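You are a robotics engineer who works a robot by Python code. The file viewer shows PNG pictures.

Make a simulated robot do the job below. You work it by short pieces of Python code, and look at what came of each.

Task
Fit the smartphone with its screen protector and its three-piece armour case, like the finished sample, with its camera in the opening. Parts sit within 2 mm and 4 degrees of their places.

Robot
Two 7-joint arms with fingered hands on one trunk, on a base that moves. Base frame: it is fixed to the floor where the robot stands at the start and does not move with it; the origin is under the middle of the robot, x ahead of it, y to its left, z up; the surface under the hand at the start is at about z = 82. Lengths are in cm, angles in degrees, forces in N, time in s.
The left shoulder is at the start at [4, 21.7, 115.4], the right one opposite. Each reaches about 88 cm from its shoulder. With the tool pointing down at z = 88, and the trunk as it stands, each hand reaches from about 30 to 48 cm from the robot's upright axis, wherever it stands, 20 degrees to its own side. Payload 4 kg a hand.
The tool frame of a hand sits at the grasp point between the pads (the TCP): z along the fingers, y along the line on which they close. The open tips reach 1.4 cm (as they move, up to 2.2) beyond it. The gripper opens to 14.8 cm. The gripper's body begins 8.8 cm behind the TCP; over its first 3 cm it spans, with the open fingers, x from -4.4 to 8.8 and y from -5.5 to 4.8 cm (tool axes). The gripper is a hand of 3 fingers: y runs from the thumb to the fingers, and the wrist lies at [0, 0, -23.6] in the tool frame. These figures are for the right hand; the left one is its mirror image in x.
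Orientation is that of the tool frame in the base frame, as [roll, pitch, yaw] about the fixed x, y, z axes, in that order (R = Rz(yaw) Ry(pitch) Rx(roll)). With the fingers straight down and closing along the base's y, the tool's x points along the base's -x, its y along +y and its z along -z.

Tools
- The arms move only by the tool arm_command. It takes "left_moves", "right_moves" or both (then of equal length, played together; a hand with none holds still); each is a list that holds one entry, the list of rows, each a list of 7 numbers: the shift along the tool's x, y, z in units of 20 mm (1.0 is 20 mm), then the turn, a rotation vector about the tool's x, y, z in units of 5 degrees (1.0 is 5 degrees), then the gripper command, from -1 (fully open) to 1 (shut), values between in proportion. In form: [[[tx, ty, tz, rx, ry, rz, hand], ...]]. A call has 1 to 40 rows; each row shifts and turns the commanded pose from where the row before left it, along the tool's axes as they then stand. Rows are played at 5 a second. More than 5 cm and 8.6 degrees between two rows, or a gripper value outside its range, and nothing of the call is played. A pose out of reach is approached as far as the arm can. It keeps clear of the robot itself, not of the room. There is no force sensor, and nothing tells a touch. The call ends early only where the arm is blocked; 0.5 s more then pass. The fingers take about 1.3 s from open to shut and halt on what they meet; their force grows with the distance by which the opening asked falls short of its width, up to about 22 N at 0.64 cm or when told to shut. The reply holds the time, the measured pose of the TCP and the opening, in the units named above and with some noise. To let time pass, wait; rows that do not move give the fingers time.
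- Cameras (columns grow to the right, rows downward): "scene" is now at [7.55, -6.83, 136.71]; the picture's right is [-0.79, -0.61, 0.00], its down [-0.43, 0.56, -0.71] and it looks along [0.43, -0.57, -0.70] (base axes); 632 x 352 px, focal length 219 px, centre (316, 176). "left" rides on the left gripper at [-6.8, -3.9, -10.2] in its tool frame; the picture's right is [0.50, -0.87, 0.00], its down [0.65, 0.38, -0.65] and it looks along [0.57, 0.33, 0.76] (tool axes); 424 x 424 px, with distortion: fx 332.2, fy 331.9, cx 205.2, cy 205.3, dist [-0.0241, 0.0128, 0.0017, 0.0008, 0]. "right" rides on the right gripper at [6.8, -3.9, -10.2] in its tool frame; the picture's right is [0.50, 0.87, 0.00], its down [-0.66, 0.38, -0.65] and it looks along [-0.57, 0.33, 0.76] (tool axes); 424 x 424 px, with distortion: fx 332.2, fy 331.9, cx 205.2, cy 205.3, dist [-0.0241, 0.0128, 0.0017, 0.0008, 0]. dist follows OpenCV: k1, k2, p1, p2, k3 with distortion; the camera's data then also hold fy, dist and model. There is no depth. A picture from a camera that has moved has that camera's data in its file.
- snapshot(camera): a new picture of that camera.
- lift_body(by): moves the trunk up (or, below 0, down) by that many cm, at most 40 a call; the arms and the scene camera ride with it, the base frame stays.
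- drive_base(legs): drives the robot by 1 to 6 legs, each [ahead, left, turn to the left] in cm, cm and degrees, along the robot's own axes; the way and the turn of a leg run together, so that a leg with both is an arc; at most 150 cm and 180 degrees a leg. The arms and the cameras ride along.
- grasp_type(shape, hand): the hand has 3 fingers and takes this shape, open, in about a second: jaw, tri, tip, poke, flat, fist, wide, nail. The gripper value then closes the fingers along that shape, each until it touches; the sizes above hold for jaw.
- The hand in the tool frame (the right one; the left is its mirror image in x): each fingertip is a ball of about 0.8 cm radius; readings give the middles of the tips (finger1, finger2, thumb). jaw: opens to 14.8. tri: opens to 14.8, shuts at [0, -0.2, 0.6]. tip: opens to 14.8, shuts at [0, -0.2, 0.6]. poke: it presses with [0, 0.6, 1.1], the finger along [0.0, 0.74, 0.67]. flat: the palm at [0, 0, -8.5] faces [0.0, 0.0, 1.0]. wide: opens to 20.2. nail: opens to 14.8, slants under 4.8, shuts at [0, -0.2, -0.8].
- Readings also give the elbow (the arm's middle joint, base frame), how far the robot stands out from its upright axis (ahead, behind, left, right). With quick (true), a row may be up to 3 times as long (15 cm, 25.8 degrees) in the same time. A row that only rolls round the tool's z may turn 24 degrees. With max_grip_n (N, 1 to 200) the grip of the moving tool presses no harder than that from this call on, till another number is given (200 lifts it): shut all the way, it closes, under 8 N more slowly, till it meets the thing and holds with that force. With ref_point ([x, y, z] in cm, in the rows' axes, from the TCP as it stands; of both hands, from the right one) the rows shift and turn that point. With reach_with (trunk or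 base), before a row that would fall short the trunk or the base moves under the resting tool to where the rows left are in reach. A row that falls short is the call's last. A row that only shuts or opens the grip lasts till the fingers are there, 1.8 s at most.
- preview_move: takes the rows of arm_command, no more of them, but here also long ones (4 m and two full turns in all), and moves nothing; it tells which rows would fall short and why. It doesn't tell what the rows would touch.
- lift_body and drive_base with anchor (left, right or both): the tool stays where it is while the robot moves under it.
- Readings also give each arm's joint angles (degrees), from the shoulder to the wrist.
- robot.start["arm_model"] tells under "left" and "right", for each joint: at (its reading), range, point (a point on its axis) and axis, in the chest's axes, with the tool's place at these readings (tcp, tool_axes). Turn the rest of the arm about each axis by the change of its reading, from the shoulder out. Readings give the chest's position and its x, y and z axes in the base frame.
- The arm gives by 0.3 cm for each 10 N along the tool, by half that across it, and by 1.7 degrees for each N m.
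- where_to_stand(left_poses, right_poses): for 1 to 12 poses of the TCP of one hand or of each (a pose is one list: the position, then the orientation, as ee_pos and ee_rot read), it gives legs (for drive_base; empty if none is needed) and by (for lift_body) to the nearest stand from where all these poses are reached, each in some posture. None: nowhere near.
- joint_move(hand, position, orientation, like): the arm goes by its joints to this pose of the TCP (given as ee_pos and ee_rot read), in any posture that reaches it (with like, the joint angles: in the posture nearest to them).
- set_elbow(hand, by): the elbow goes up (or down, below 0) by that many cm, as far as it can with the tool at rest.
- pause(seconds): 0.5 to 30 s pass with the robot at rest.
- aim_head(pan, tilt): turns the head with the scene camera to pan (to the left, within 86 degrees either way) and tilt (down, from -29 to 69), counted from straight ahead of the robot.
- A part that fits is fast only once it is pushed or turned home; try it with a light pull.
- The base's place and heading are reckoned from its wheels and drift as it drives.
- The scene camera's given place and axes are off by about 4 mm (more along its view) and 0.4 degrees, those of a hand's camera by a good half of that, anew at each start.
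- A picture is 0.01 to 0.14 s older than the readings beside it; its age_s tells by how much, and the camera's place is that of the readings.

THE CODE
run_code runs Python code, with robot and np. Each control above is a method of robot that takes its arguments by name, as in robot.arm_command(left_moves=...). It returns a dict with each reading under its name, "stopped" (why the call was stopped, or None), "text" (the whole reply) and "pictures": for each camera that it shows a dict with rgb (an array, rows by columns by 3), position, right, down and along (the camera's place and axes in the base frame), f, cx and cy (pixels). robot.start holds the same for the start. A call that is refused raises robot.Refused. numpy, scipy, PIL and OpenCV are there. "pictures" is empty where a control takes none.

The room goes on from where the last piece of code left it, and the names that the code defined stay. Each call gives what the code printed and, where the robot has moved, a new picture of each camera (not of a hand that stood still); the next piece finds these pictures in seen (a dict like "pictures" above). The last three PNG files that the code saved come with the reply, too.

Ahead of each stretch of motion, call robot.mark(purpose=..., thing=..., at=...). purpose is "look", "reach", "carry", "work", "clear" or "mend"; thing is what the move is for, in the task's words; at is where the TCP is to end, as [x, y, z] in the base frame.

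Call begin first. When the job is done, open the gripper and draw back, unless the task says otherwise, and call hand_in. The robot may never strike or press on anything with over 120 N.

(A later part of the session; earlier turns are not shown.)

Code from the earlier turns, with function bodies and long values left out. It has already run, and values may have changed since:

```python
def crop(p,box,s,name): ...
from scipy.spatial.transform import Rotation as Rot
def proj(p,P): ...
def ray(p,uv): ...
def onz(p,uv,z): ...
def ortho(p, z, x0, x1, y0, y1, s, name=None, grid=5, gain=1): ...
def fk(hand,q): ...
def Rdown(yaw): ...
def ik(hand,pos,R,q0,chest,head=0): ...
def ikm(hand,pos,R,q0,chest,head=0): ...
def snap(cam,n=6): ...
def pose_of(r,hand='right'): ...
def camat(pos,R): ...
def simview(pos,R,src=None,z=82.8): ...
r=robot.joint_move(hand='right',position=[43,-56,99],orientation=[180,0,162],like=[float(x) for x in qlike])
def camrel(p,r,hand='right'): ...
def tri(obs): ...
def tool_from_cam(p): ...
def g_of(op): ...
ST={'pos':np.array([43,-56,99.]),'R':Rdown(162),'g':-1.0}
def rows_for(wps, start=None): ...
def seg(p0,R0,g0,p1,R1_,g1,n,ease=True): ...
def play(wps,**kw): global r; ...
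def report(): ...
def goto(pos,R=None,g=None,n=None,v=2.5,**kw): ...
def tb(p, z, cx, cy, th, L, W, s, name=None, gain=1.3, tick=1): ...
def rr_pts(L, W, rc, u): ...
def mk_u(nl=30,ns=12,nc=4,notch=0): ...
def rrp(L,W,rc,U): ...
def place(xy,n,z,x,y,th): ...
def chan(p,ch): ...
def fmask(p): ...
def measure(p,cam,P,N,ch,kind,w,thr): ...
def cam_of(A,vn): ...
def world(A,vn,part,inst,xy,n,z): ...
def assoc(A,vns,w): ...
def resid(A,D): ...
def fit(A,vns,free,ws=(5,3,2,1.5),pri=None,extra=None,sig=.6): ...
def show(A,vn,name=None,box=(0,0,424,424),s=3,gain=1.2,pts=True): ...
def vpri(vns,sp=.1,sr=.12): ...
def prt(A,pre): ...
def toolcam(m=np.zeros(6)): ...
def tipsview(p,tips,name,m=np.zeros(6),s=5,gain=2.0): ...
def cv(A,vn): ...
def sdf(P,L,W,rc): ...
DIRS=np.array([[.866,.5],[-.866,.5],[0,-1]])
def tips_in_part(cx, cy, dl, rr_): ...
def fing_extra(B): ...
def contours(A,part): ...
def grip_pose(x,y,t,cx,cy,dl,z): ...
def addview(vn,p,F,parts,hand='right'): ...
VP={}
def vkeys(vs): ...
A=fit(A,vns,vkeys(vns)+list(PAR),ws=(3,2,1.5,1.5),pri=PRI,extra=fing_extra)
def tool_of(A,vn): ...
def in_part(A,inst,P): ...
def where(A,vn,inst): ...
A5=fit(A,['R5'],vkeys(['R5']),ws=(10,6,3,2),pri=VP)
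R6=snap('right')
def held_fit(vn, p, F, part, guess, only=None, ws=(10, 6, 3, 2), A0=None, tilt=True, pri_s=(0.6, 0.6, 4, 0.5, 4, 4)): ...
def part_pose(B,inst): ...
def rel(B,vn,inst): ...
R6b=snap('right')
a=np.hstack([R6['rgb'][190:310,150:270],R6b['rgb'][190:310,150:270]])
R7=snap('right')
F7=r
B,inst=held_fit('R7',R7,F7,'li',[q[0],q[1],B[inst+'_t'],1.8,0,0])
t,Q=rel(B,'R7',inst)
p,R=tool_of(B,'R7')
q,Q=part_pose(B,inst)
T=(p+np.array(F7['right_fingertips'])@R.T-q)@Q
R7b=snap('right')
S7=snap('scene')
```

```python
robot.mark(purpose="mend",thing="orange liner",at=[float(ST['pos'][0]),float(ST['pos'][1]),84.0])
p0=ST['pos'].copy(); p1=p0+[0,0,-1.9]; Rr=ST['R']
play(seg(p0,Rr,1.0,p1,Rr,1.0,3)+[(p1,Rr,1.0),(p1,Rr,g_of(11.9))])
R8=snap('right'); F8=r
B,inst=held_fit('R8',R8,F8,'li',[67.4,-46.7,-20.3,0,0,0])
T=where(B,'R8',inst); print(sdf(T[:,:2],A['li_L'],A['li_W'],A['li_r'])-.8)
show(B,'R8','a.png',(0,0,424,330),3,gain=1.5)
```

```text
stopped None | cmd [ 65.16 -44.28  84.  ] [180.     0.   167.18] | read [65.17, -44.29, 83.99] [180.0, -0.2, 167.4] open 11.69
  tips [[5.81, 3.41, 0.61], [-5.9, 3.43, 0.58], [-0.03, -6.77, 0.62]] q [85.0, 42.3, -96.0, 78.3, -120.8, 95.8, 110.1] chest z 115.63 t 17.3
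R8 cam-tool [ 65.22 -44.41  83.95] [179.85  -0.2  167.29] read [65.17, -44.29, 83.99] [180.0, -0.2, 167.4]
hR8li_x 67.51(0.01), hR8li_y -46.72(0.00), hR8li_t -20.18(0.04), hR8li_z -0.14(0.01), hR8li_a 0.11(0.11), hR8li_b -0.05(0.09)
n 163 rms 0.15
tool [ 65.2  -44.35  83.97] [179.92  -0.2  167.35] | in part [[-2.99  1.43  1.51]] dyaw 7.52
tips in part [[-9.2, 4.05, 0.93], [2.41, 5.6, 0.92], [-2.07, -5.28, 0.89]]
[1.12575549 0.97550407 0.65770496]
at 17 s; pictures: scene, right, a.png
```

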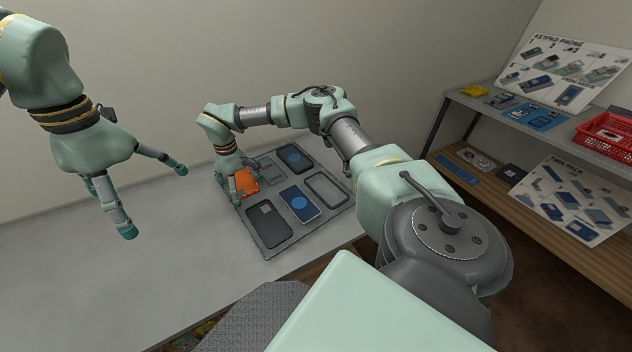

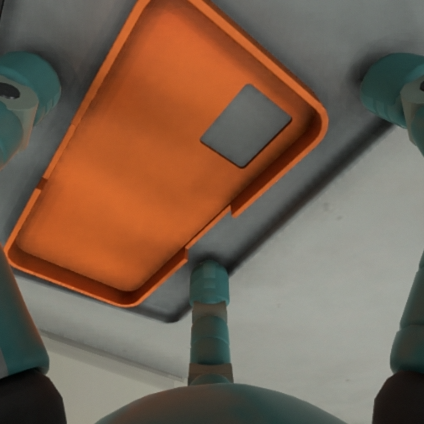

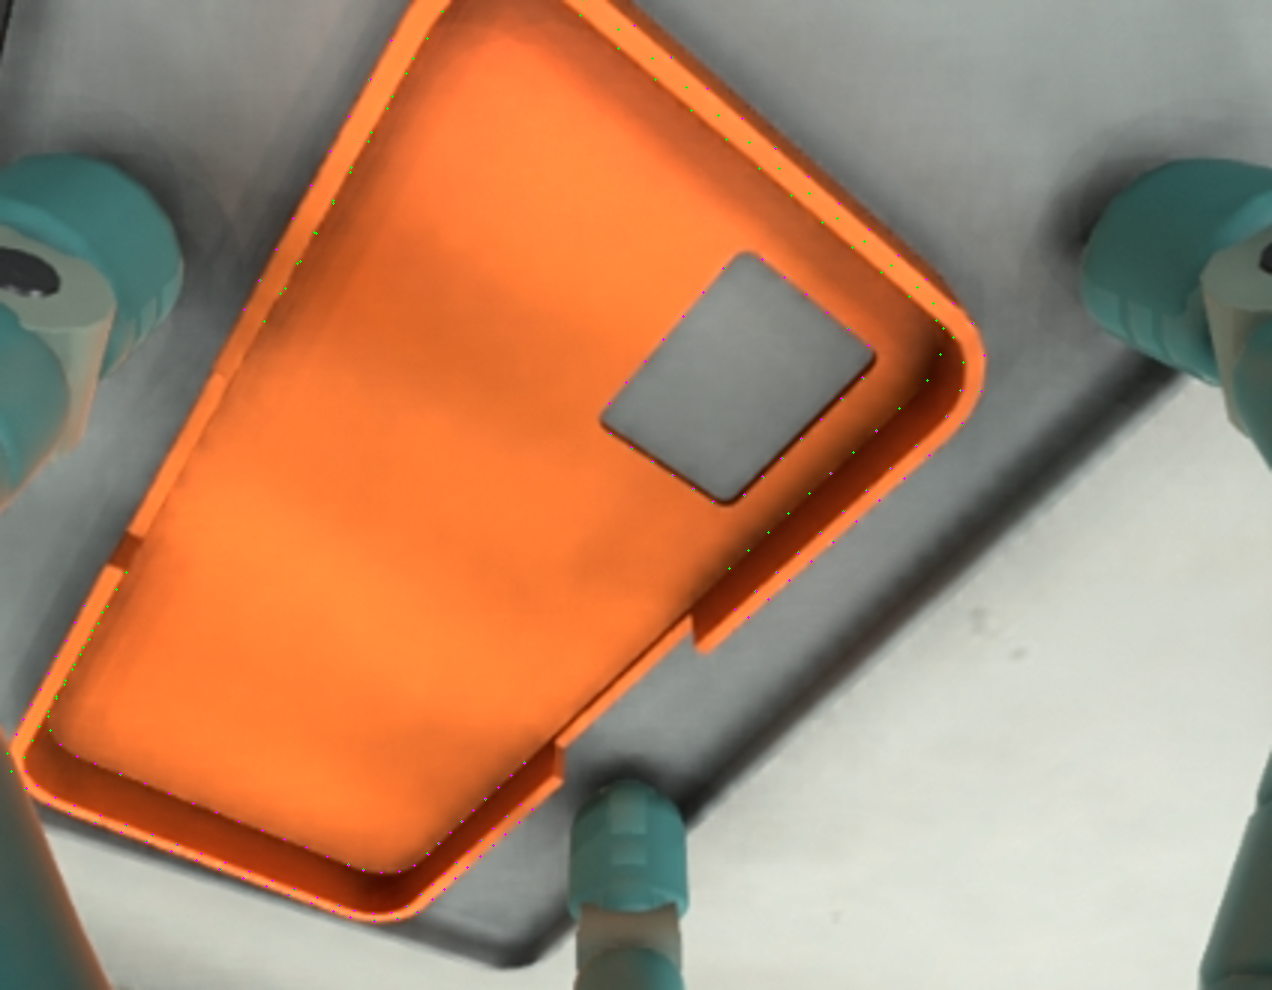

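```python
def correct(B,vn,pt,Rt):
    # commanded pose that should bring the true tool (as seen in view vn) to pt,Rt; only yaw is corrected
    p,R=tool_of(B,vn); dy=Rot.from_matrix(Rt@R.T).as_rotvec()[2]
    return ST['pos']+(pt-p),Rot.from_rotvec([0,0,dy]).as_matrix()@ST['R']
gp,gR=grip_pose(B[inst+'_x'],B[inst+'_y'],B[inst+'_t'],-2.15,1.43,1.7,0); gp[2]=tool_of(B,'R8')[0][2]-0.08
cp,cR=correct(B,'R8',gp,gR)
robot.mark(purpose="mend",thing="orange liner",at=[float(v) for v in cp])
play(seg(ST['pos'],ST['R'],ST['g'],cp,cR,ST['g'],3)+[(cp,cR,ST['g']),(cp,cR,g_of(10.0))],max_grip_n=8)
R9=snap('right'); F9=r
B,inst=held_fit('R9',R9,F9,'li',[67.5,-46.7,-20.2,-.1,0,0])
T=where(B,'R9',inst); print(sdf(T[:,:2],A['li_L'],A['li_W'],A['li_r'])-.8)
show(B,'R9','a.png',(0,0,424,330),3,gain=1.5)
```

```text
stopped None | cmd [ 65.94 -44.57  83.92] [180.     0.   161.36] | read [66.06, -44.63, 83.86] [180.0, 0.0, 161.5] open 9.24
  tips [[4.59, 2.83, 0.59], [-4.29, 2.51, 0.65], [0.02, -5.98, 0.58]] q [84.5, 41.4, -95.3, 76.0, -121.2, 96.1, 114.5] chest z 115.63 t 19.9
R9 cam-tool [ 65.96 -44.47  83.96] [1.7998e+02 5.0000e-02 1.6133e+02] read [66.06, -44.63, 83.86] [180.0, 0.0, 161.5]
hR9li_x 67.09(0.01), hR9li_y -46.82(0.01), hR9li_t -24.87(0.08), hR9li_z 0.15(0.01), hR9li_a -1.59(0.15), hR9li_b -2.10(0.14)
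n 119 rms 0.39
tool [ 66.01 -44.55  83.91] [1.7999e+02 2.0000e-02 1.6141e+02] | in part [[-1.93  1.6   1.45]] dyaw 6.28
tips in part [[-6.81, 3.91, 0.86], [2.06, 4.57, 0.81], [-1.3, -4.34, 0.87]]
[-0.65329372 -0.05587879 -0.28081549]
at 20 s; pictures: scene, right, a.png
```

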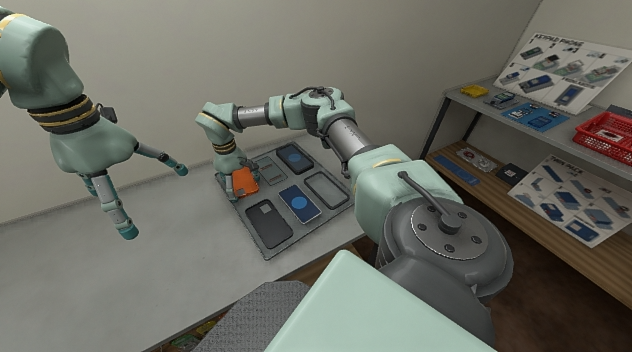

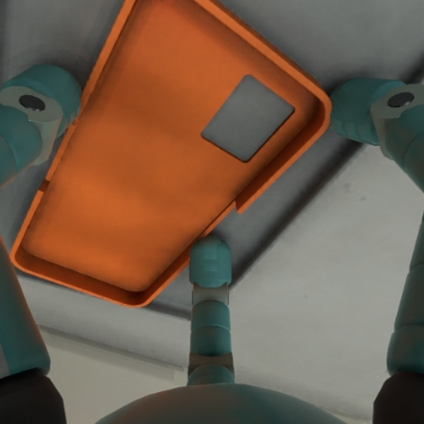

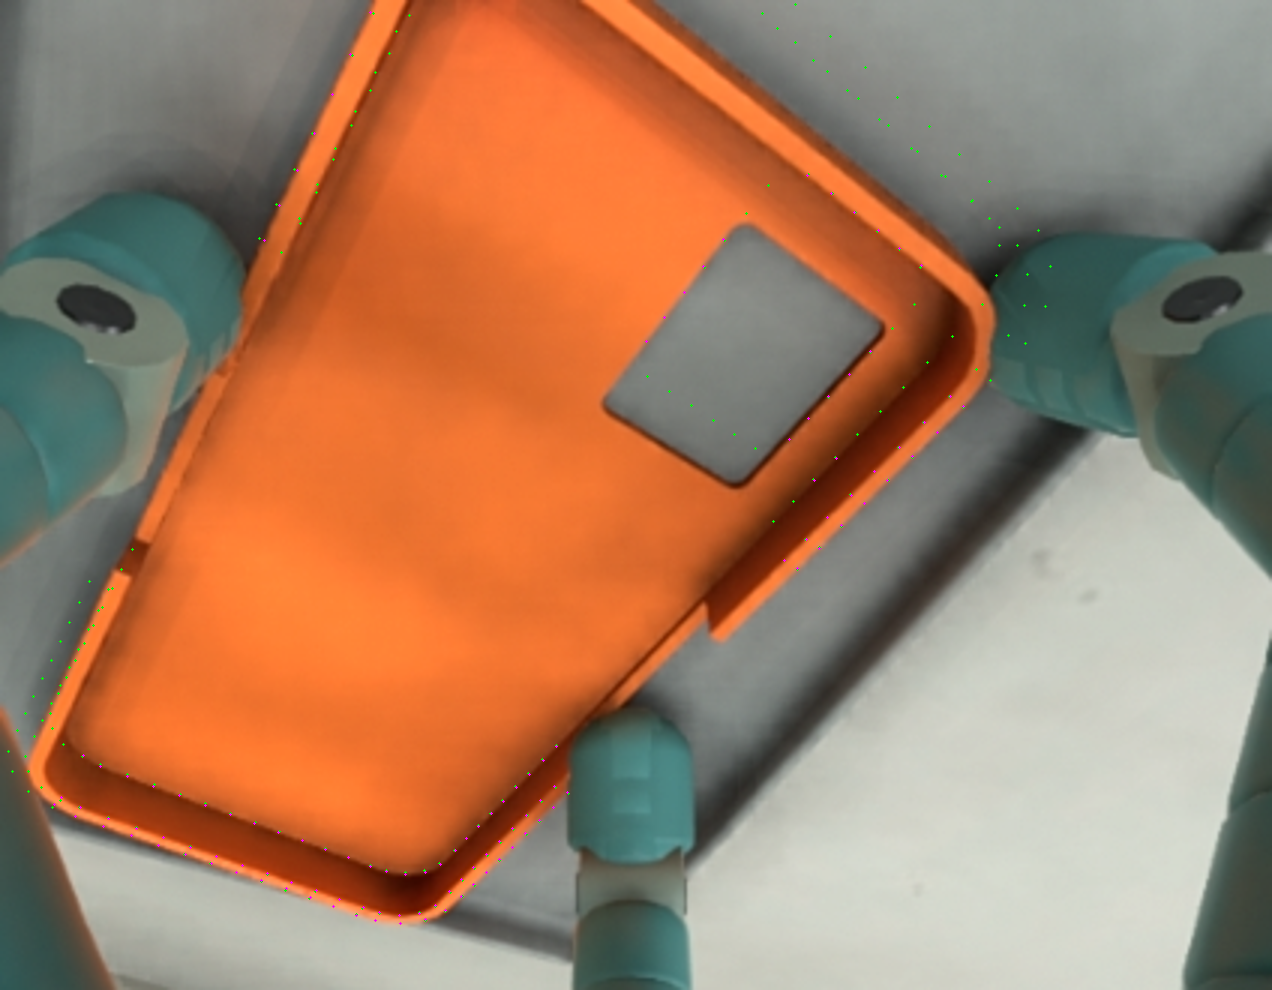

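```python
def guess_rel(vn,t,Q,A0=None):
    B=dict(A0 or A)
    for k in vkeys([vn]): B.setdefault(k,VP[k][0])
    p,R=tool_of(B,vn); q=p+R@t; M=R@Q; yaw=np.degrees(np.arctan2(M[1,0],M[0,0]))
    w=np.degrees(Rot.from_matrix(M@Rot.from_euler('z',-yaw,degrees=True).as_matrix()).as_rotvec())
    return [q[0],q[1],yaw,q[2]-B['zt'],w[0],w[1]]
def Qrel(dl): return Rdown(180+dl).T
B,inst=held_fit('R9',R9,F9,'li',guess_rel('R9',np.array([-2.5,-1.8,1.55]),Qrel(5)),ws=(14,10,6,3,2))
T=where(B,'R9',inst); print(sdf(T[:,:2],A['li_L'],A['li_W'],A['li_r'])-.8)
r=robot.pause(seconds=1.0); report()
R10=snap('right'); F10=r; addview('R10',R10,F10,[])
B,inst=held_fit('R10',R10,F10,'li',guess_rel('R10',*rel(B,'R9',inst)),ws=(14,10,6,3,2))
T=where(B,'R10',inst); print(sdf(T[:,:2],A['li_L'],A['li_W'],A['li_r'])-.8)
show(B,'R10','a.png',(0,0,424,330),3,gain=1.5)
```

```text
hR9li_x 67.87(0.01), hR9li_y -47.02(0.00), hR9li_t -23.36(0.04), hR9li_z -0.07(0.01), hR9li_a 0.08(0.12), hR9li_b -0.10(0.10)
n 162 rms 0.16
tool [ 66.01 -44.55  83.91] [1.7999e+02 2.0000e-02 1.6141e+02] | in part [[-2.68  1.53  1.45]] dyaw 4.78
tips in part [[-7.49, 3.97, 0.86], [1.38, 4.39, 0.81], [-2.21, -4.43, 0.87]]
[-0.27638139 -0.23427674 -0.19376811]
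stopped None | cmd [ 65.94 -44.57  83.92] [180.     0.   161.36] | read [66.06, -44.63, 83.85] [180.0, -0.1, 161.5] open 9.65
  tips [[4.89, 2.93, 0.58], [-4.69, 2.74, 0.57], [-0.03, -6.05, 0.51]] q [84.5, 41.4, -95.3, 76.0, -121.1, 96.1, 114.4] chest z 115.63 t 20.9
R10 cam-tool [ 65.96 -44.46  83.94] [1.7995e+02 1.0000e-02 1.6133e+02] read [66.06, -44.63, 83.85] [180.0, -0.1, 161.5]
hR10li_x 67.79(0.01), hR10li_y -46.96(0.00), hR10li_t -22.34(0.04), hR10li_z -0.07(0.01), hR10li_a 0.02(0.12), hR10li_b -0.04(0.09)
n 163 rms 0.16
tool [ 66.01 -44.55  83.9 ] [ 1.7998e+02 -4.0000e-02  1.6141e+02] | in part [[-2.57  1.55  1.44]] dyaw 3.76
tips in part [[-7.64, 4.16, 0.87], [1.93, 4.59, 0.87], [-2.14, -4.48, 0.93]]
[-0.04016505 -0.02974806 -0.14119669]
at 21 s; pictures: scene, right, a.png
```

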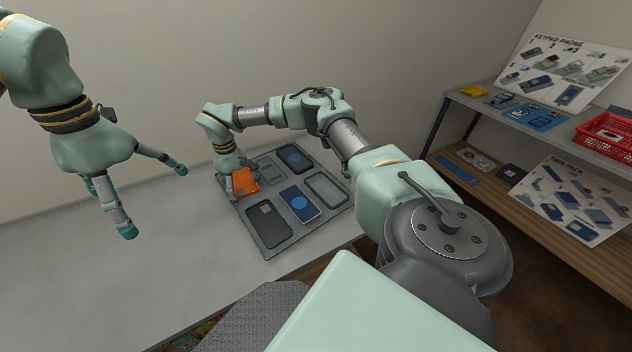

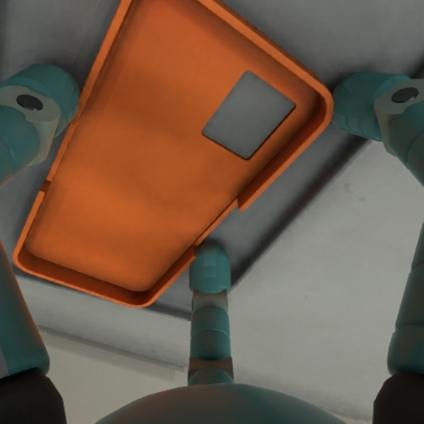

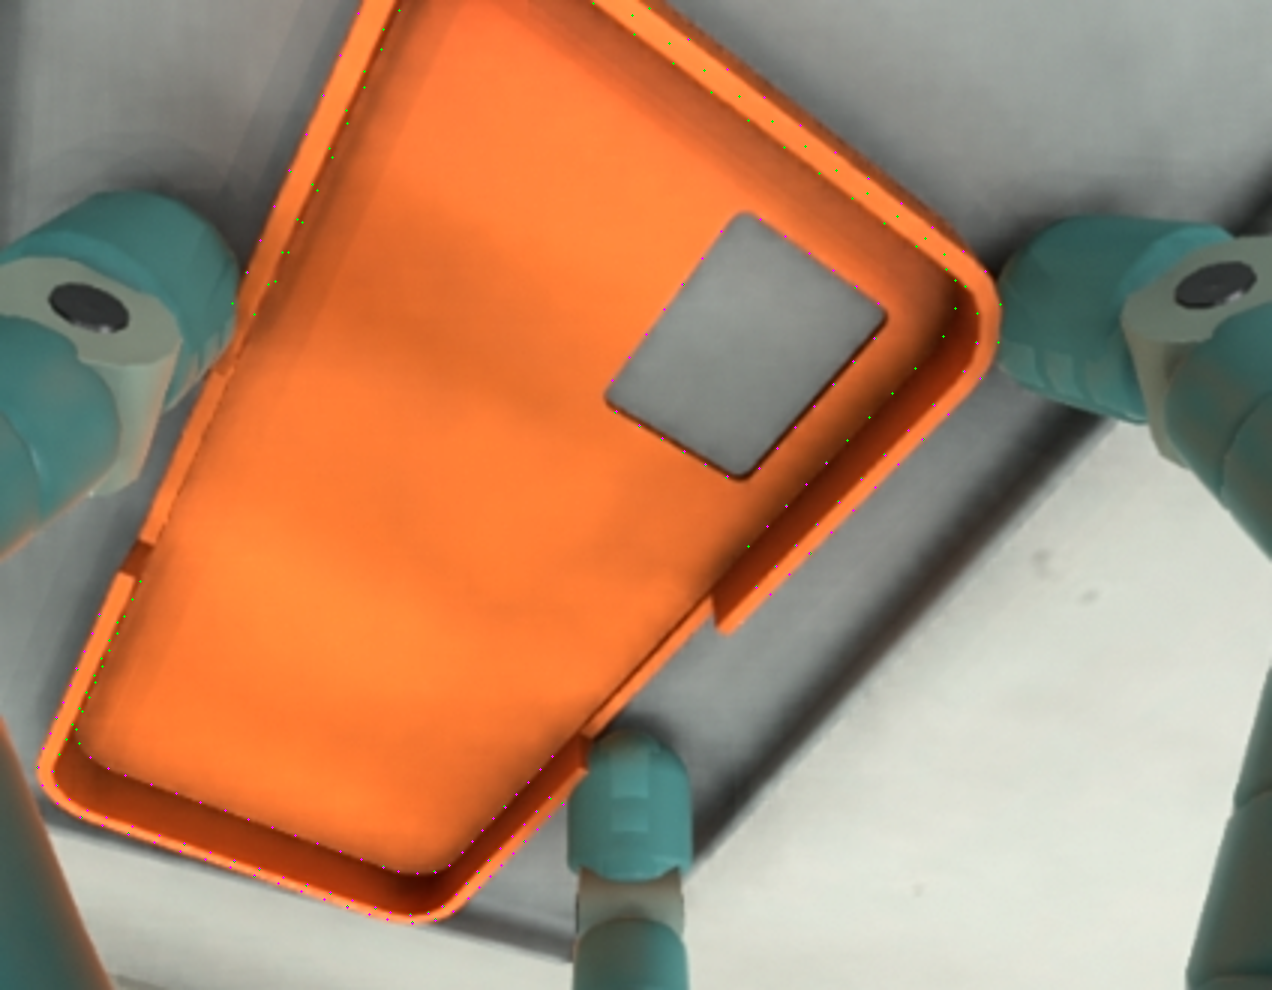

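```python
robot.mark(purpose="carry",thing="orange liner into the back shell",at=[50.3,-43.0,84.6])
goto(ST['pos']+[0,0,1.5],n=4)
def look(vn,part,prev,only=None,ws=(14,10,6,3,2),name='a.png'):
    global B,inst
    p=snap('right'); addview(vn,p,r,[])
    B,inst=held_fit(vn,p,r,part,guess_rel(vn,*prev),ws=ws,only=only)
    pt,R=tool_of(B,vn); q,Q=part_pose(B,inst); T=(pt+np.array(r['right_fingertips'])@R.T-q)@Q
    print('tips in part',T.round(2).tolist(),(sdf(T[:,:2],A[part+'_L'],A[part+'_W'],A[part+'_r'])-.8).round(2))
    t,Q=rel(B,vn,inst); print('part in tool',t.round(2),Rot.from_matrix(Q).as_euler('xyz',degrees=True).round(2))
    if name: show(B,vn,name,(0,0,424,400),3,gain=1.5)
    return t,Q
H=look('R11','li',rel(B,'R10',inst))
```

```text
stopped None | cmd [ 65.94 -44.57  85.42] [180.     0.   161.36] | read [65.94, -44.52, 85.51] [180.0, -0.1, 161.5] open 9.88
  tips [[5.02, 2.92, 0.62], [-4.99, 2.85, 0.55], [-0.06, -5.8, 0.67]] q [86.3, 41.8, -95.5, 76.7, -120.9, 97.9, 113.9] chest z 115.63 t 22.3
R11 cam-tool [ 65.88 -44.5   85.48] [-1.7995e+02 -4.0000e-02  1.6138e+02] read [65.94, -44.52, 85.51] [180.0, -0.1, 161.5]
hR11li_x 67.86(0.01), hR11li_y -46.84(0.00), hR11li_t -23.07(0.06), hR11li_z 1.23(0.02), hR11li_a -0.02(0.22), hR11li_b -0.06(0.20)
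n 63 rms 0.28
tips in part [[-7.94, 3.89, 1.21], [2.04, 4.61, 1.26], [-2.19, -4.4, 1.15]] [-0.01 -0.01 -0.22]
part in tool [-2.6  -1.58  1.81] [-1.7997e+02  1.3000e-01 -1.7549e+02]
at 22 s; pictures: scene, right, a.png
```

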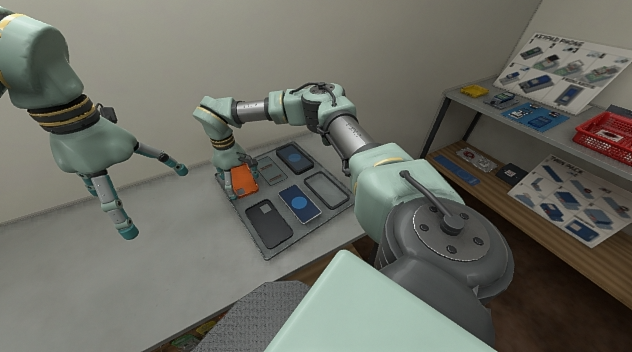

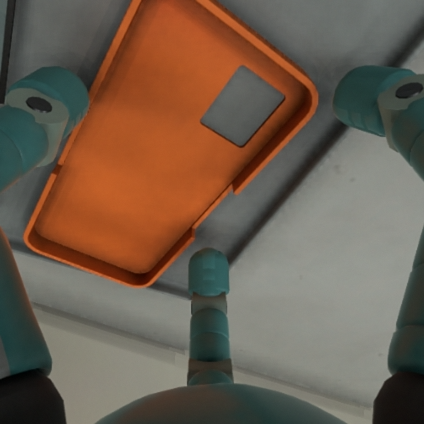

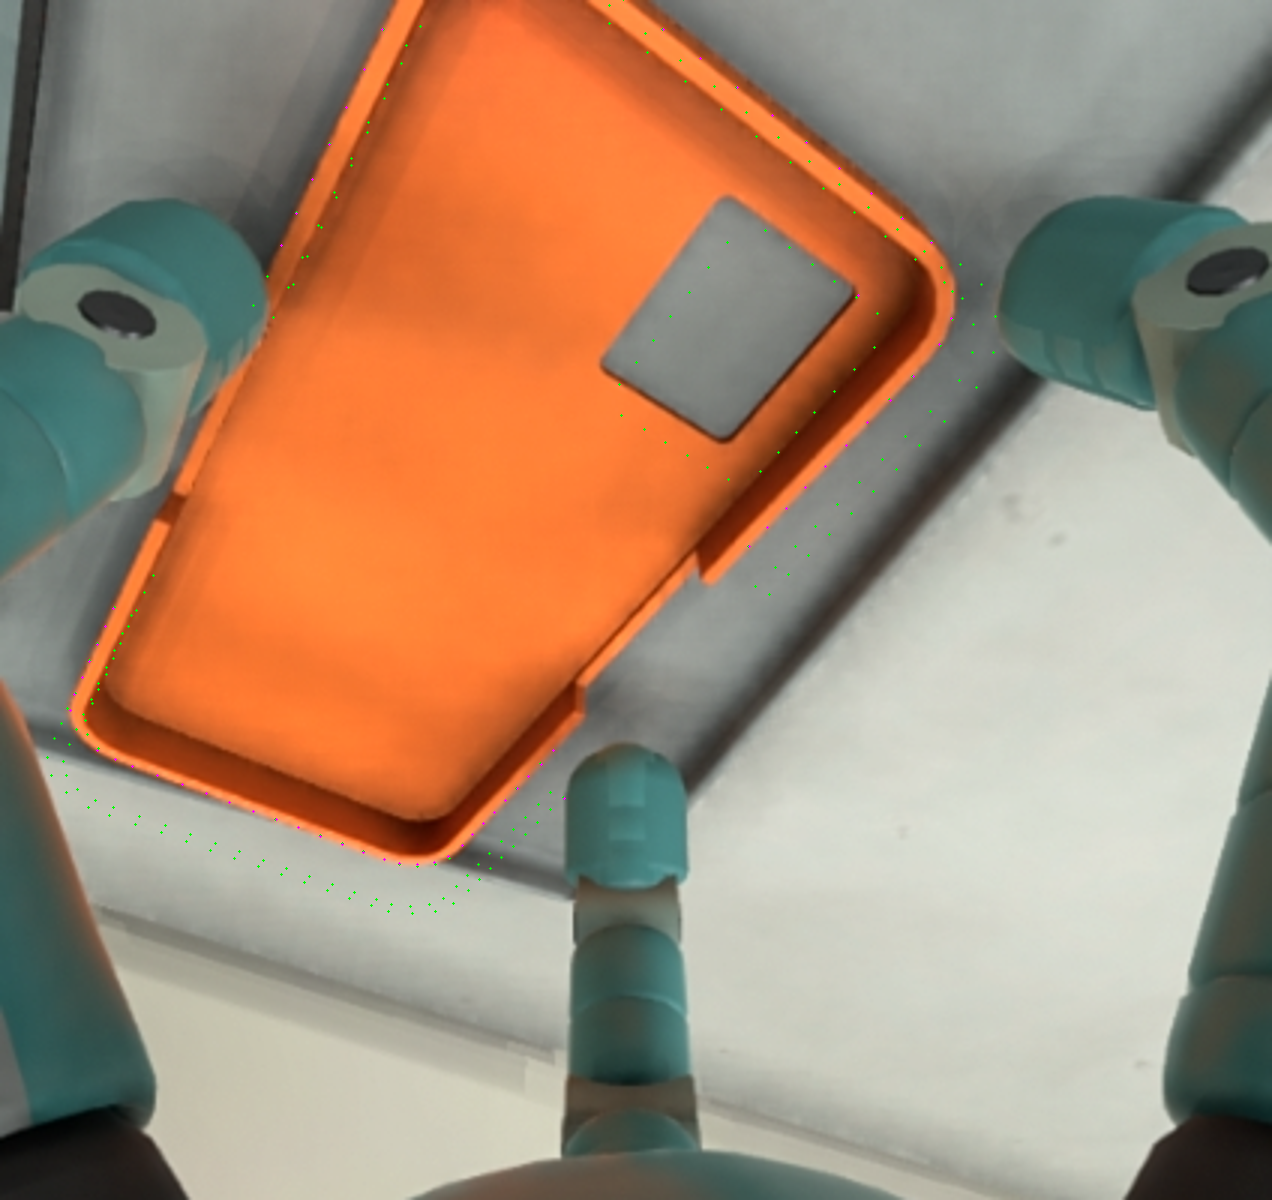

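```python
B,inst=held_fit('R11',None,None,'li',[67.79,-46.96,-22.34,-.07,0,0],ws=(8,5,3,2))
where(B,'R11',inst)
for rf,rt in ((5.9,5.9),(5.2,4.4)):
    T=tips_in_part(-4.05,0,30,[rt,rf,rf]); print(T.round(2).tolist())
gp,gR=grip_pose(B[inst+'_x'],B[inst+'_y'],B[inst+'_t'],-4.05,0,30,B['zt']+B[inst+'_z']+1.55)
cp,cR=correct(B,'R11',gp,gR); print(cp,Rot.from_matrix(cR).as_euler('xyz',degrees=True))
Tw=gp+np.c_[DIRS*5.95,np.full(3,.6)]@gR.T
print('in old liner frame',in_part(A,'li',Tw).round(2).tolist()); print('in protector frame',in_part(A,'pr',Tw).round(2).tolist()); print('in shell frame',in_part(A,'sh',Tw).round(2).tolist())
show(B,'R11','a.png',(0,0,424,330),3,gain=1.5)
```

```text
hR11li_x 67.97(0.01), hR11li_y -46.97(0.00), hR11li_t -23.08(0.05), hR11li_z 0.01(0.01), hR11li_a 0.07(0.13), hR11li_b -0.09(0.11)
n 167 rms 0.15
tool [ 65.91 -44.51  85.5 ] [-1.7997e+02 -7.0000e-02  1.6144e+02] | in part [[-2.86  1.45  3.04]] dyaw 4.52
tips in part [[-8.09, 3.97, 2.43], [1.89, 4.69, 2.48], [-2.34, -4.32, 2.37]]
[[-9.95, 0.0], [-1.1, 5.11], [-1.1, -5.11]]
[[-8.45, 0.0], [-1.45, 4.5], [-1.45, -4.5]]
[ 64.27909957 -45.43621751  83.9344588 ] [-180.            0.         -173.16367553]
in old liner frame [[-8.84, 1.12, 0.96], [0.71, 4.99, 0.96], [-0.72, -5.21, 0.96]]
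in protector frame [[-8.25, 11.33, 0.96], [1.28, 15.24, 0.96], [-0.1, 5.03, 0.96]]
in shell frame [[10.64, 0.7, 0.96], [20.17, 4.61, 0.96], [18.79, -5.6, 0.96]]
at 22 s; pictures: a.png
```

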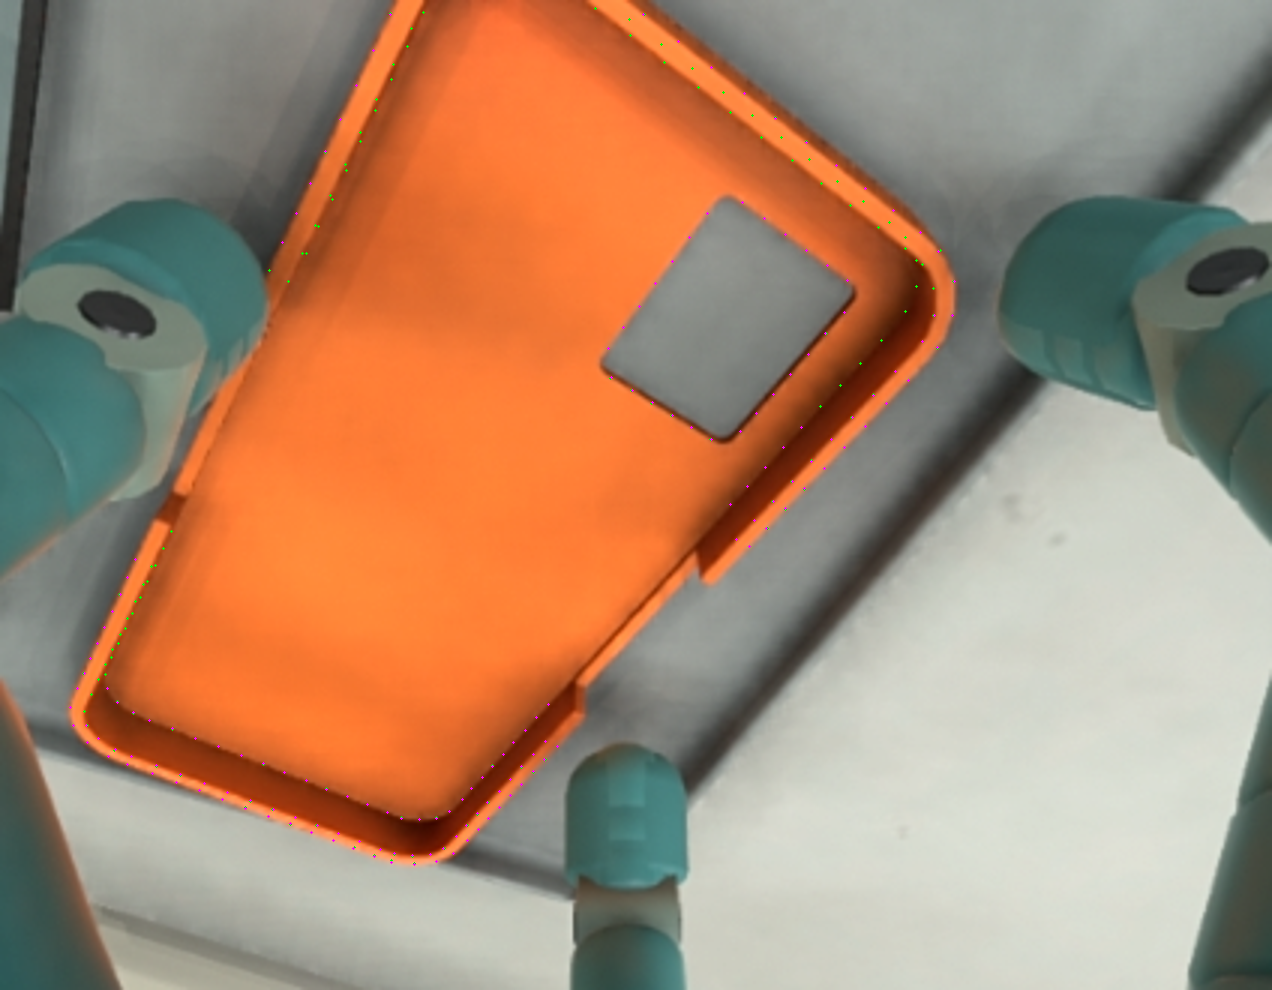

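```python
robot.mark(purpose="mend",thing="orange liner",at=[float(v) for v in cp])
up=cp.copy(); up[2]=85.6
play(seg(ST['pos'],ST['R'],ST['g'],up,cR,ST['g'],5)+seg(up,cR,ST['g'],cp,cR,ST['g'],4))
H=look('R12','li',(gR.T@(part_pose(B,inst)[0]-gp),gR.T@part_pose(B,inst)[1]))
```

```text
stopped None | cmd [ 64.28 -45.44  83.93] [-180.      0.   -173.16] | read [64.39, -45.33, 84.02] [179.9, -0.3, -173.2] open 9.88
  tips [[5.02, 2.92, 0.62], [-4.99, 2.85, 0.55], [-0.06, -5.8, 0.67]] q [86.1, 44.3, -98.1, 80.3, -119.2, 94.3, 91.2] chest z 115.63 t 24.4
R12 cam-tool [ 64.24 -45.33  83.9 ] [ 179.77   -0.38 -173.23] read [64.39, -45.33, 84.02] [179.9, -0.3, -173.2]
hR12li_x 68.01(0.01), hR12li_y -46.96(0.01), hR12li_t -23.11(0.10), hR12li_z -0.14(0.02), hR12li_a 0.13(0.19), hR12li_b -0.05(0.17)
n 143 rms 0.2
tips in part [[-9.85, 0.07, 1.06], [-1.14, 5.0, 1.06], [-1.1, -4.95, 0.97]] [1.44 0.38 0.33]
part in tool [-3.49 -2.06  1.62] [-179.84    0.37 -150.1 ]
at 24 s; pictures: scene, right, a.png
```

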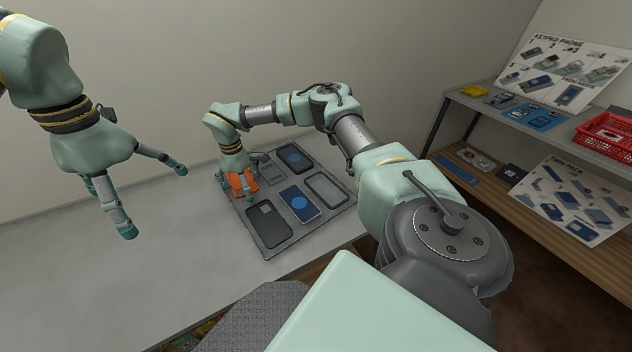

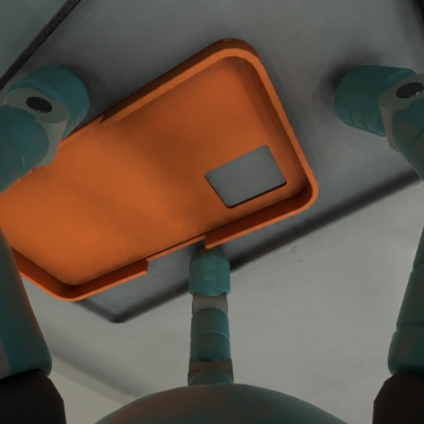

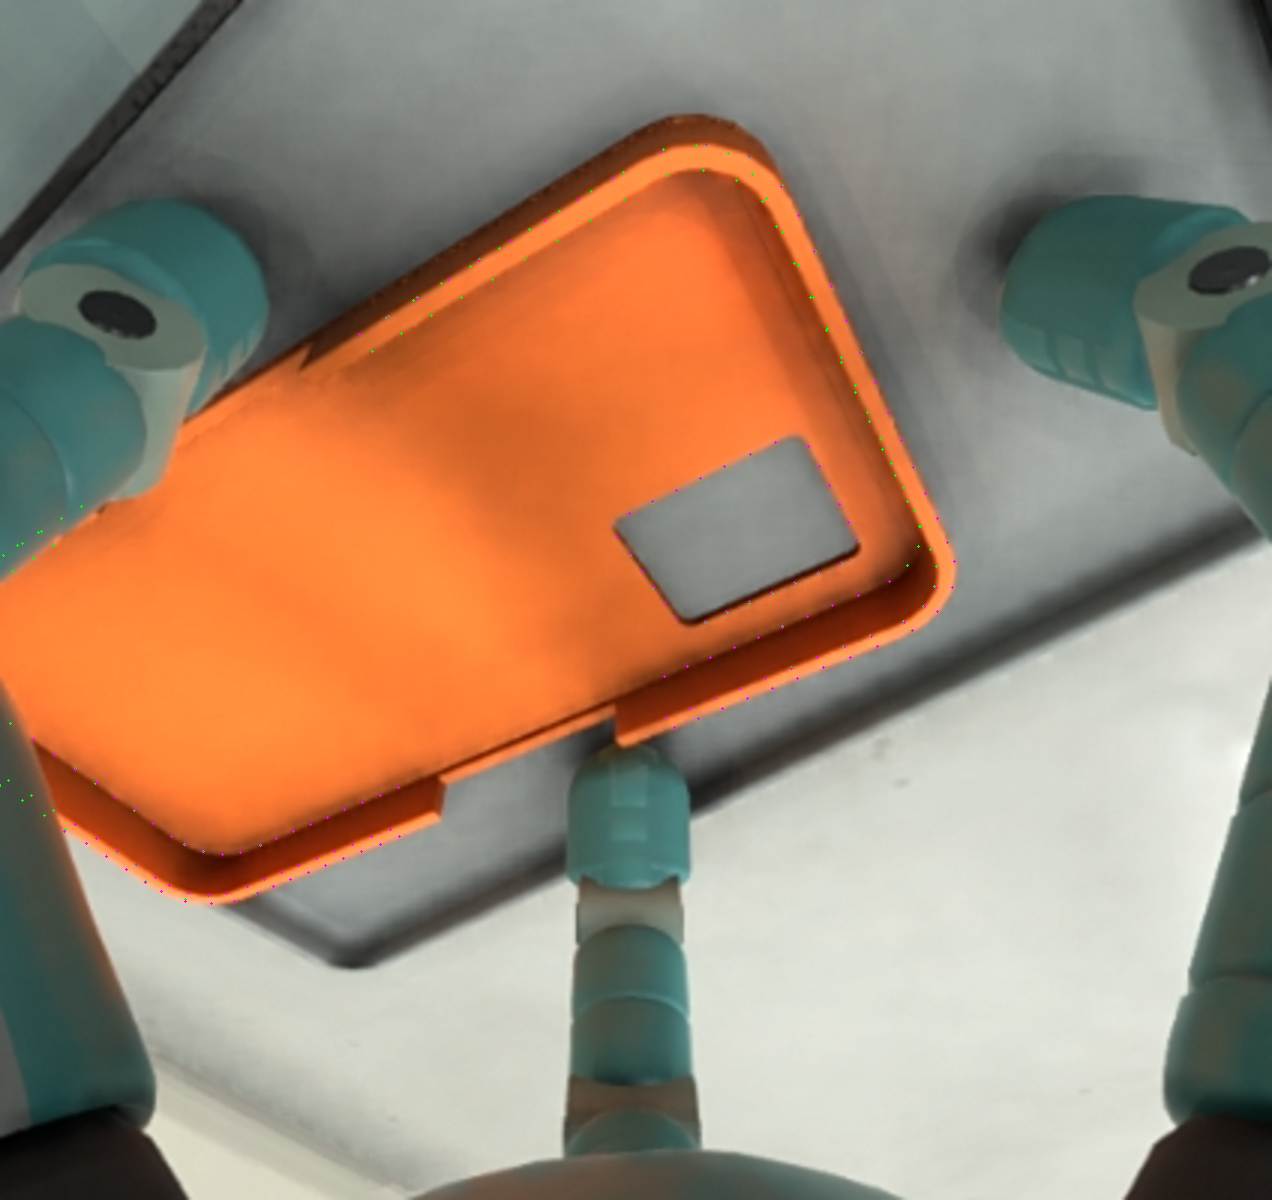

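```python
tgt=ST['pos']+[0,0,-.12]
play([(tgt,ST['R'],ST['g']),(tgt,ST['R'],1.0),(tgt,ST['R'],1.0),(tgt,ST['R'],1.0)],max_grip_n=5)
H=look('R13','li',H)
```

```text
stopped None | cmd [ 64.28 -45.44  83.81] [-180.      0.   -173.16] | read [64.16, -45.27, 83.86] [179.8, -0.3, -173.3] open 8.45
  tips [[3.47, 2.04, 0.59], [-4.59, 2.66, 0.53], [0.05, -5.39, 0.53]] q [86.0, 44.4, -98.0, 80.6, -119.3, 94.2, 91.4] chest z 115.64 t 26.1
R13 cam-tool [ 64.27 -45.57  83.89] [ 179.73   -0.24 -173.26] read [64.16, -45.27, 83.86] [179.8, -0.3, -173.3]
hR13li_x 68.03(0.01), hR13li_y -47.17(0.01), hR13li_t -21.68(0.09), hR13li_z -0.11(0.02), hR13li_a 0.13(0.21), hR13li_b 0.03(0.17)
n 140 rms 0.2
tips in part [[-8.22, 0.36, 0.95], [-1.43, 4.74, 0.98], [-1.68, -4.55, 0.99]] [-0.18  0.12 -0.08]
part in tool [-3.6  -2.19  1.5 ] [-179.96    0.28 -151.6 ]
at 26 s; pictures: scene, right, a.png
```

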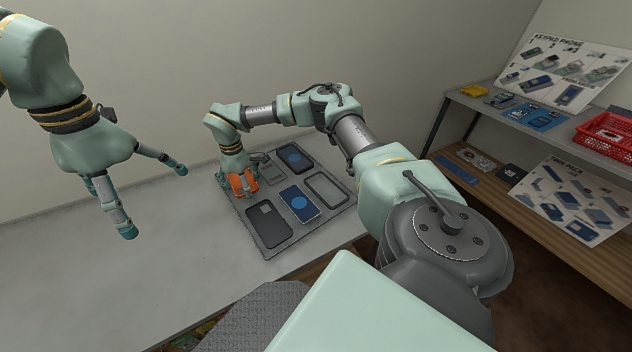

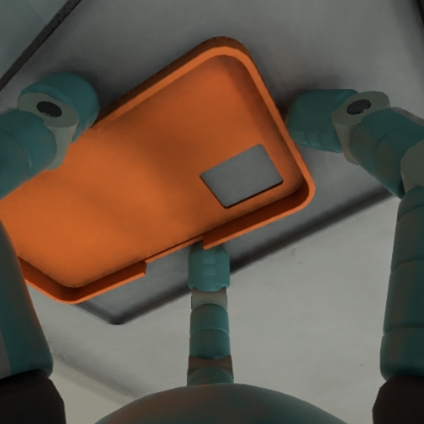

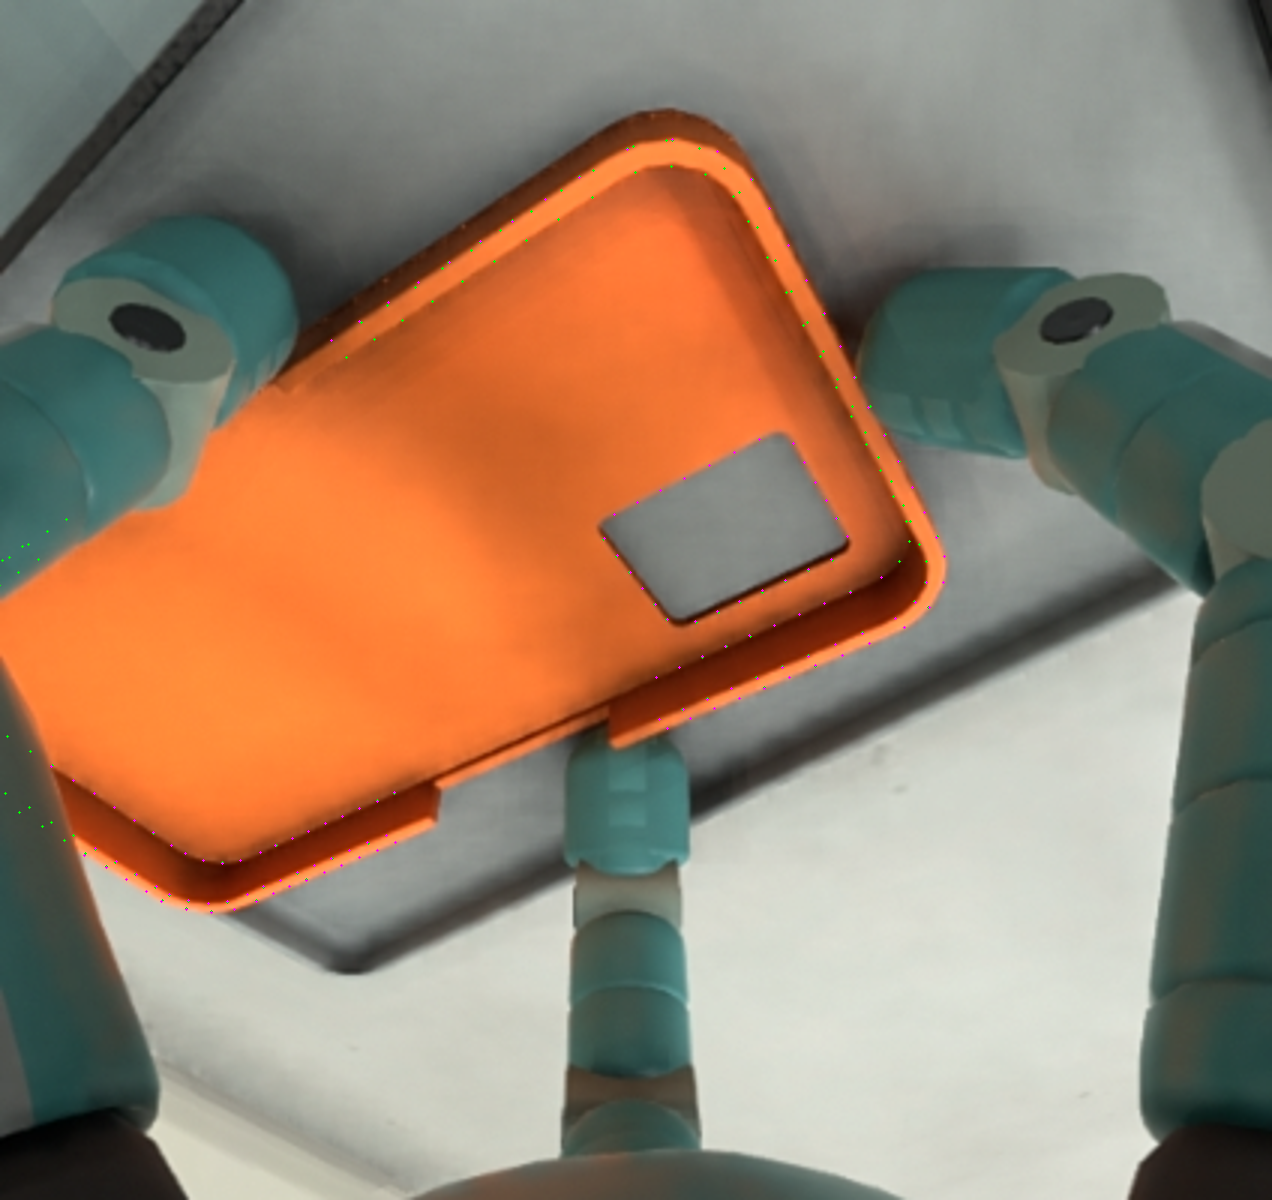

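```python
robot.mark(purpose="carry",thing="orange liner into the back shell",at=[52.2,-42.0,84.6])
goto(ST['pos']+[0,0,3.0],n=6)
H=look('R14','li',H)
```

```text
stopped None | cmd [ 64.28 -45.44  86.81] [-180.      0.   -173.16] | read [64.38, -45.5, 86.84] [179.9, -0.3, -173.3] open 8.06
  tips [[3.37, 1.96, 0.5], [-4.39, 2.46, 0.59], [0.03, -5.29, 0.56]] q [89.3, 44.8, -98.2, 81.3, -118.8, 97.6, 90.0] chest z 115.63 t 27.8
R14 cam-tool [ 64.31 -45.46  86.85] [ 179.67   -0.28 -173.34] read [64.38, -45.5, 86.84] [179.9, -0.3, -173.3]
hR14li_x 68.20(0.01), hR14li_y -47.28(0.01), hR14li_t -21.55(0.10), hR14li_z 2.91(0.02), hR14li_a -0.01(0.22), hR14li_b 0.60(0.18)
n 136 rms 0.26
tips in part [[-8.15, 0.38, 0.93], [-1.55, 4.5, 0.88], [-1.78, -4.42, 0.87]] [-0.25 -0.13 -0.2 ]
part in tool [-3.63 -2.24  1.45] [ 179.71   -0.19 -151.76]
at 28 s; pictures: scene, right, a.png
```

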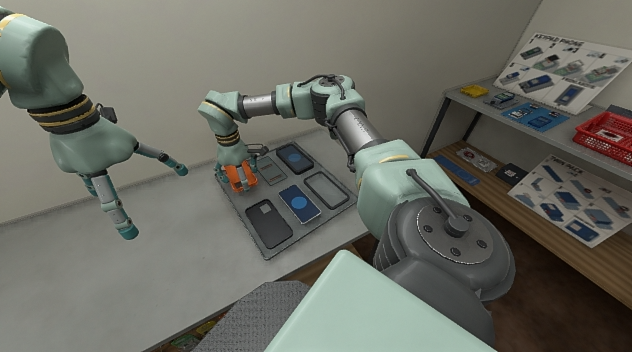

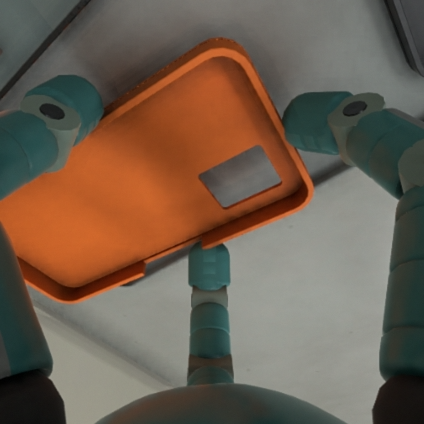

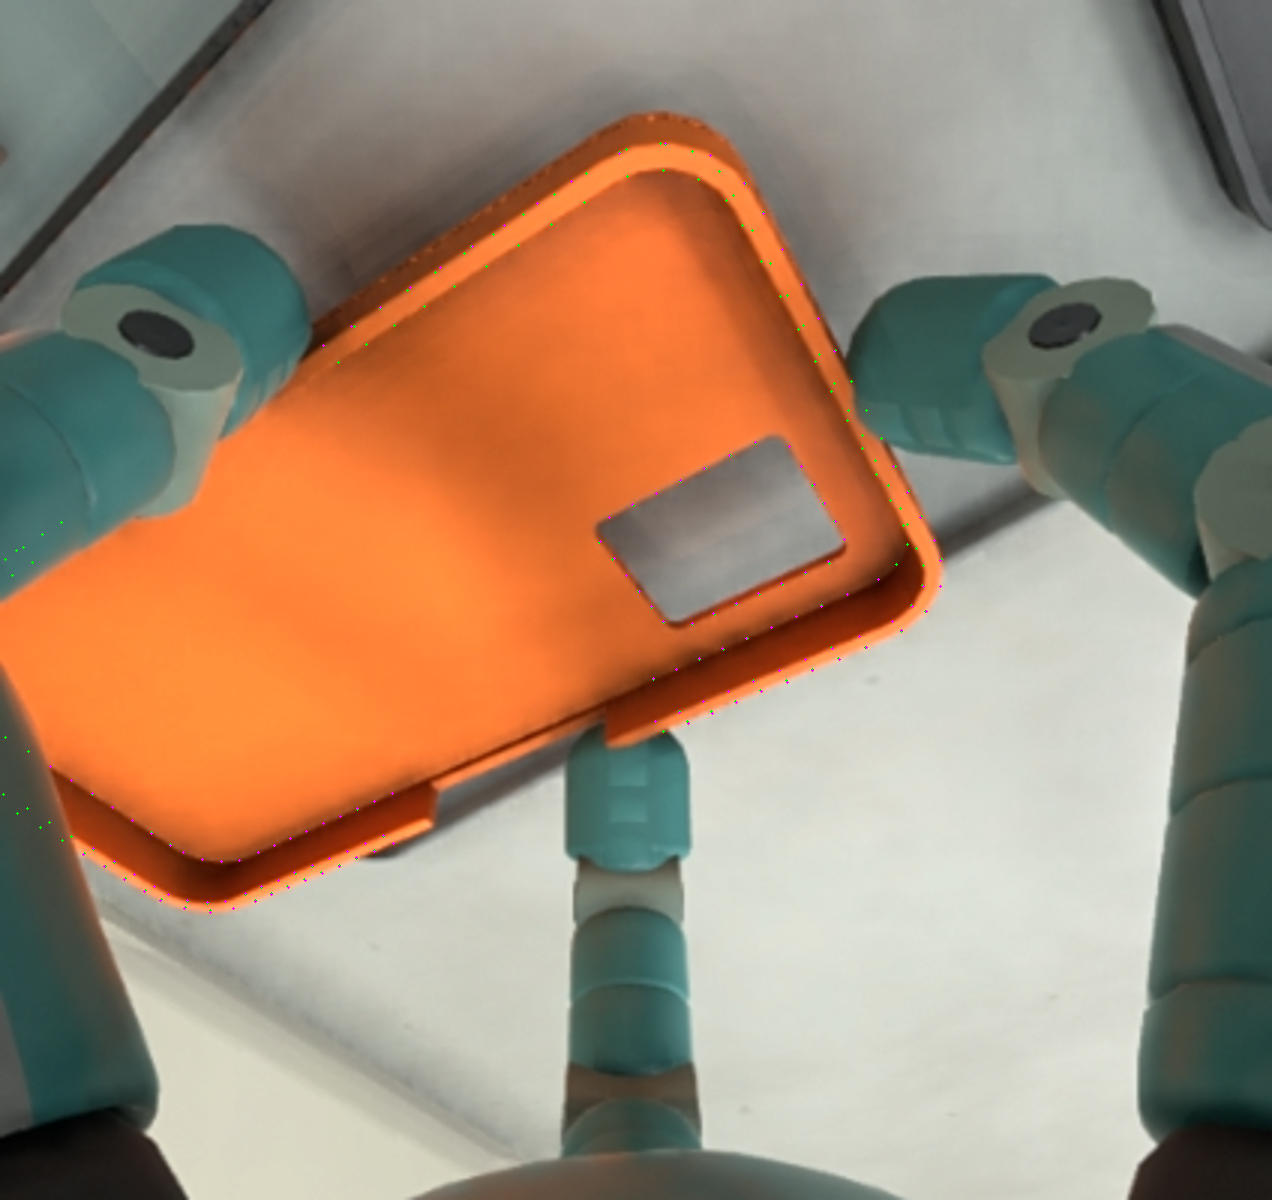

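```python
def tool_for(q,heading,H,level=False):
    # tool pose that puts the held part (H = pose in tool) at q with this heading
    t,Q=H; R=Rot.from_euler('z',heading,degrees=True).as_matrix()@Q.T
    if not level: R=Rdown(np.degrees(np.arctan2(R[1,0],R[0,0])))
    return np.array(q)-R@t,R
def yaw_of(R): return np.degrees(np.arctan2(R[1,0],R[0,0]))
def arc(p0,y0,p1,y1,n,g0,g1,bump=0):
    out=[]
    for i in range(1,n+1):
        t=i/n; s=0.6*t+0.4*(1-np.cos(np.pi*t))/2
        out.append((p0+(p1-p0)*s+[0,0,bump*np.sin(np.pi*t)],Rdown(y0+(y1-y0)*s),g0+(g1-g0)*t))
    return out
tp,tR=tool_for([A['sh_x'],A['sh_y'],A['zt']+3.0],A['sh_t']+180,H); y0=yaw_of(ST['R'])%360; y1=yaw_of(tR)%360+360
print(tp,y0,y1)
W=arc(ST['pos'],y0,tp,y1,28,1,1,bump=1.2)
print(robot.preview_move(right_moves=[rows_for(W)])['text'])
robot.mark(purpose="carry",thing="orange liner into the back shell",at=[float(tp[0]),float(tp[1]),84.6])
play(W)
H=look('R15','li',H)
```

```text
[ 52.36301663 -42.2803711   86.90836749] 186.8363244661368 372.8570665816475
every row is in reach
right fingertips at the last pose, as now bent (base frame): [[56.1, -43.4, 86.5], [48.6, -45.7, 86.4], [51.2, -37.2, 86.4]]
stopped None | cmd [ 52.36 -42.28  86.91] [180.     0.    12.86] | read [52.29, -42.29, 87.01] [-179.7, 0.2, 13.0] open 8.06
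  tips [[3.32, 1.81, 0.68], [-4.39, 2.46, 0.59], [0.01, -5.33, 0.62]] q [104.4, 52.7, -119.6, 114.1, -113.1, 82.8, -67.8] chest z 115.63 t 33.9
R15 cam-tool [ 52.44 -42.3   86.99] [-1.7974e+02  2.0000e-02  1.3010e+01] read [52.29, -42.29, 87.01] [-179.7, 0.2, 13.0]
hR15li_x 48.33(0.01), hR15li_y -40.71(0.01), hR15li_t 165.41(0.11), hR15li_z 3.15(0.03), hR15li_a -1.75(0.33), hR15li_b -0.41(0.19)
n 118 rms 0.4
tips in part [[-8.09, 0.59, 0.56], [-1.56, 4.74, 0.65], [-1.86, -4.19, 0.89]] [-0.31  0.12 -0.43]
part in tool [-3.58 -2.44  1.41] [-178.21   -1.06 -152.41]
at 34 s; pictures: scene, right, a.png
```

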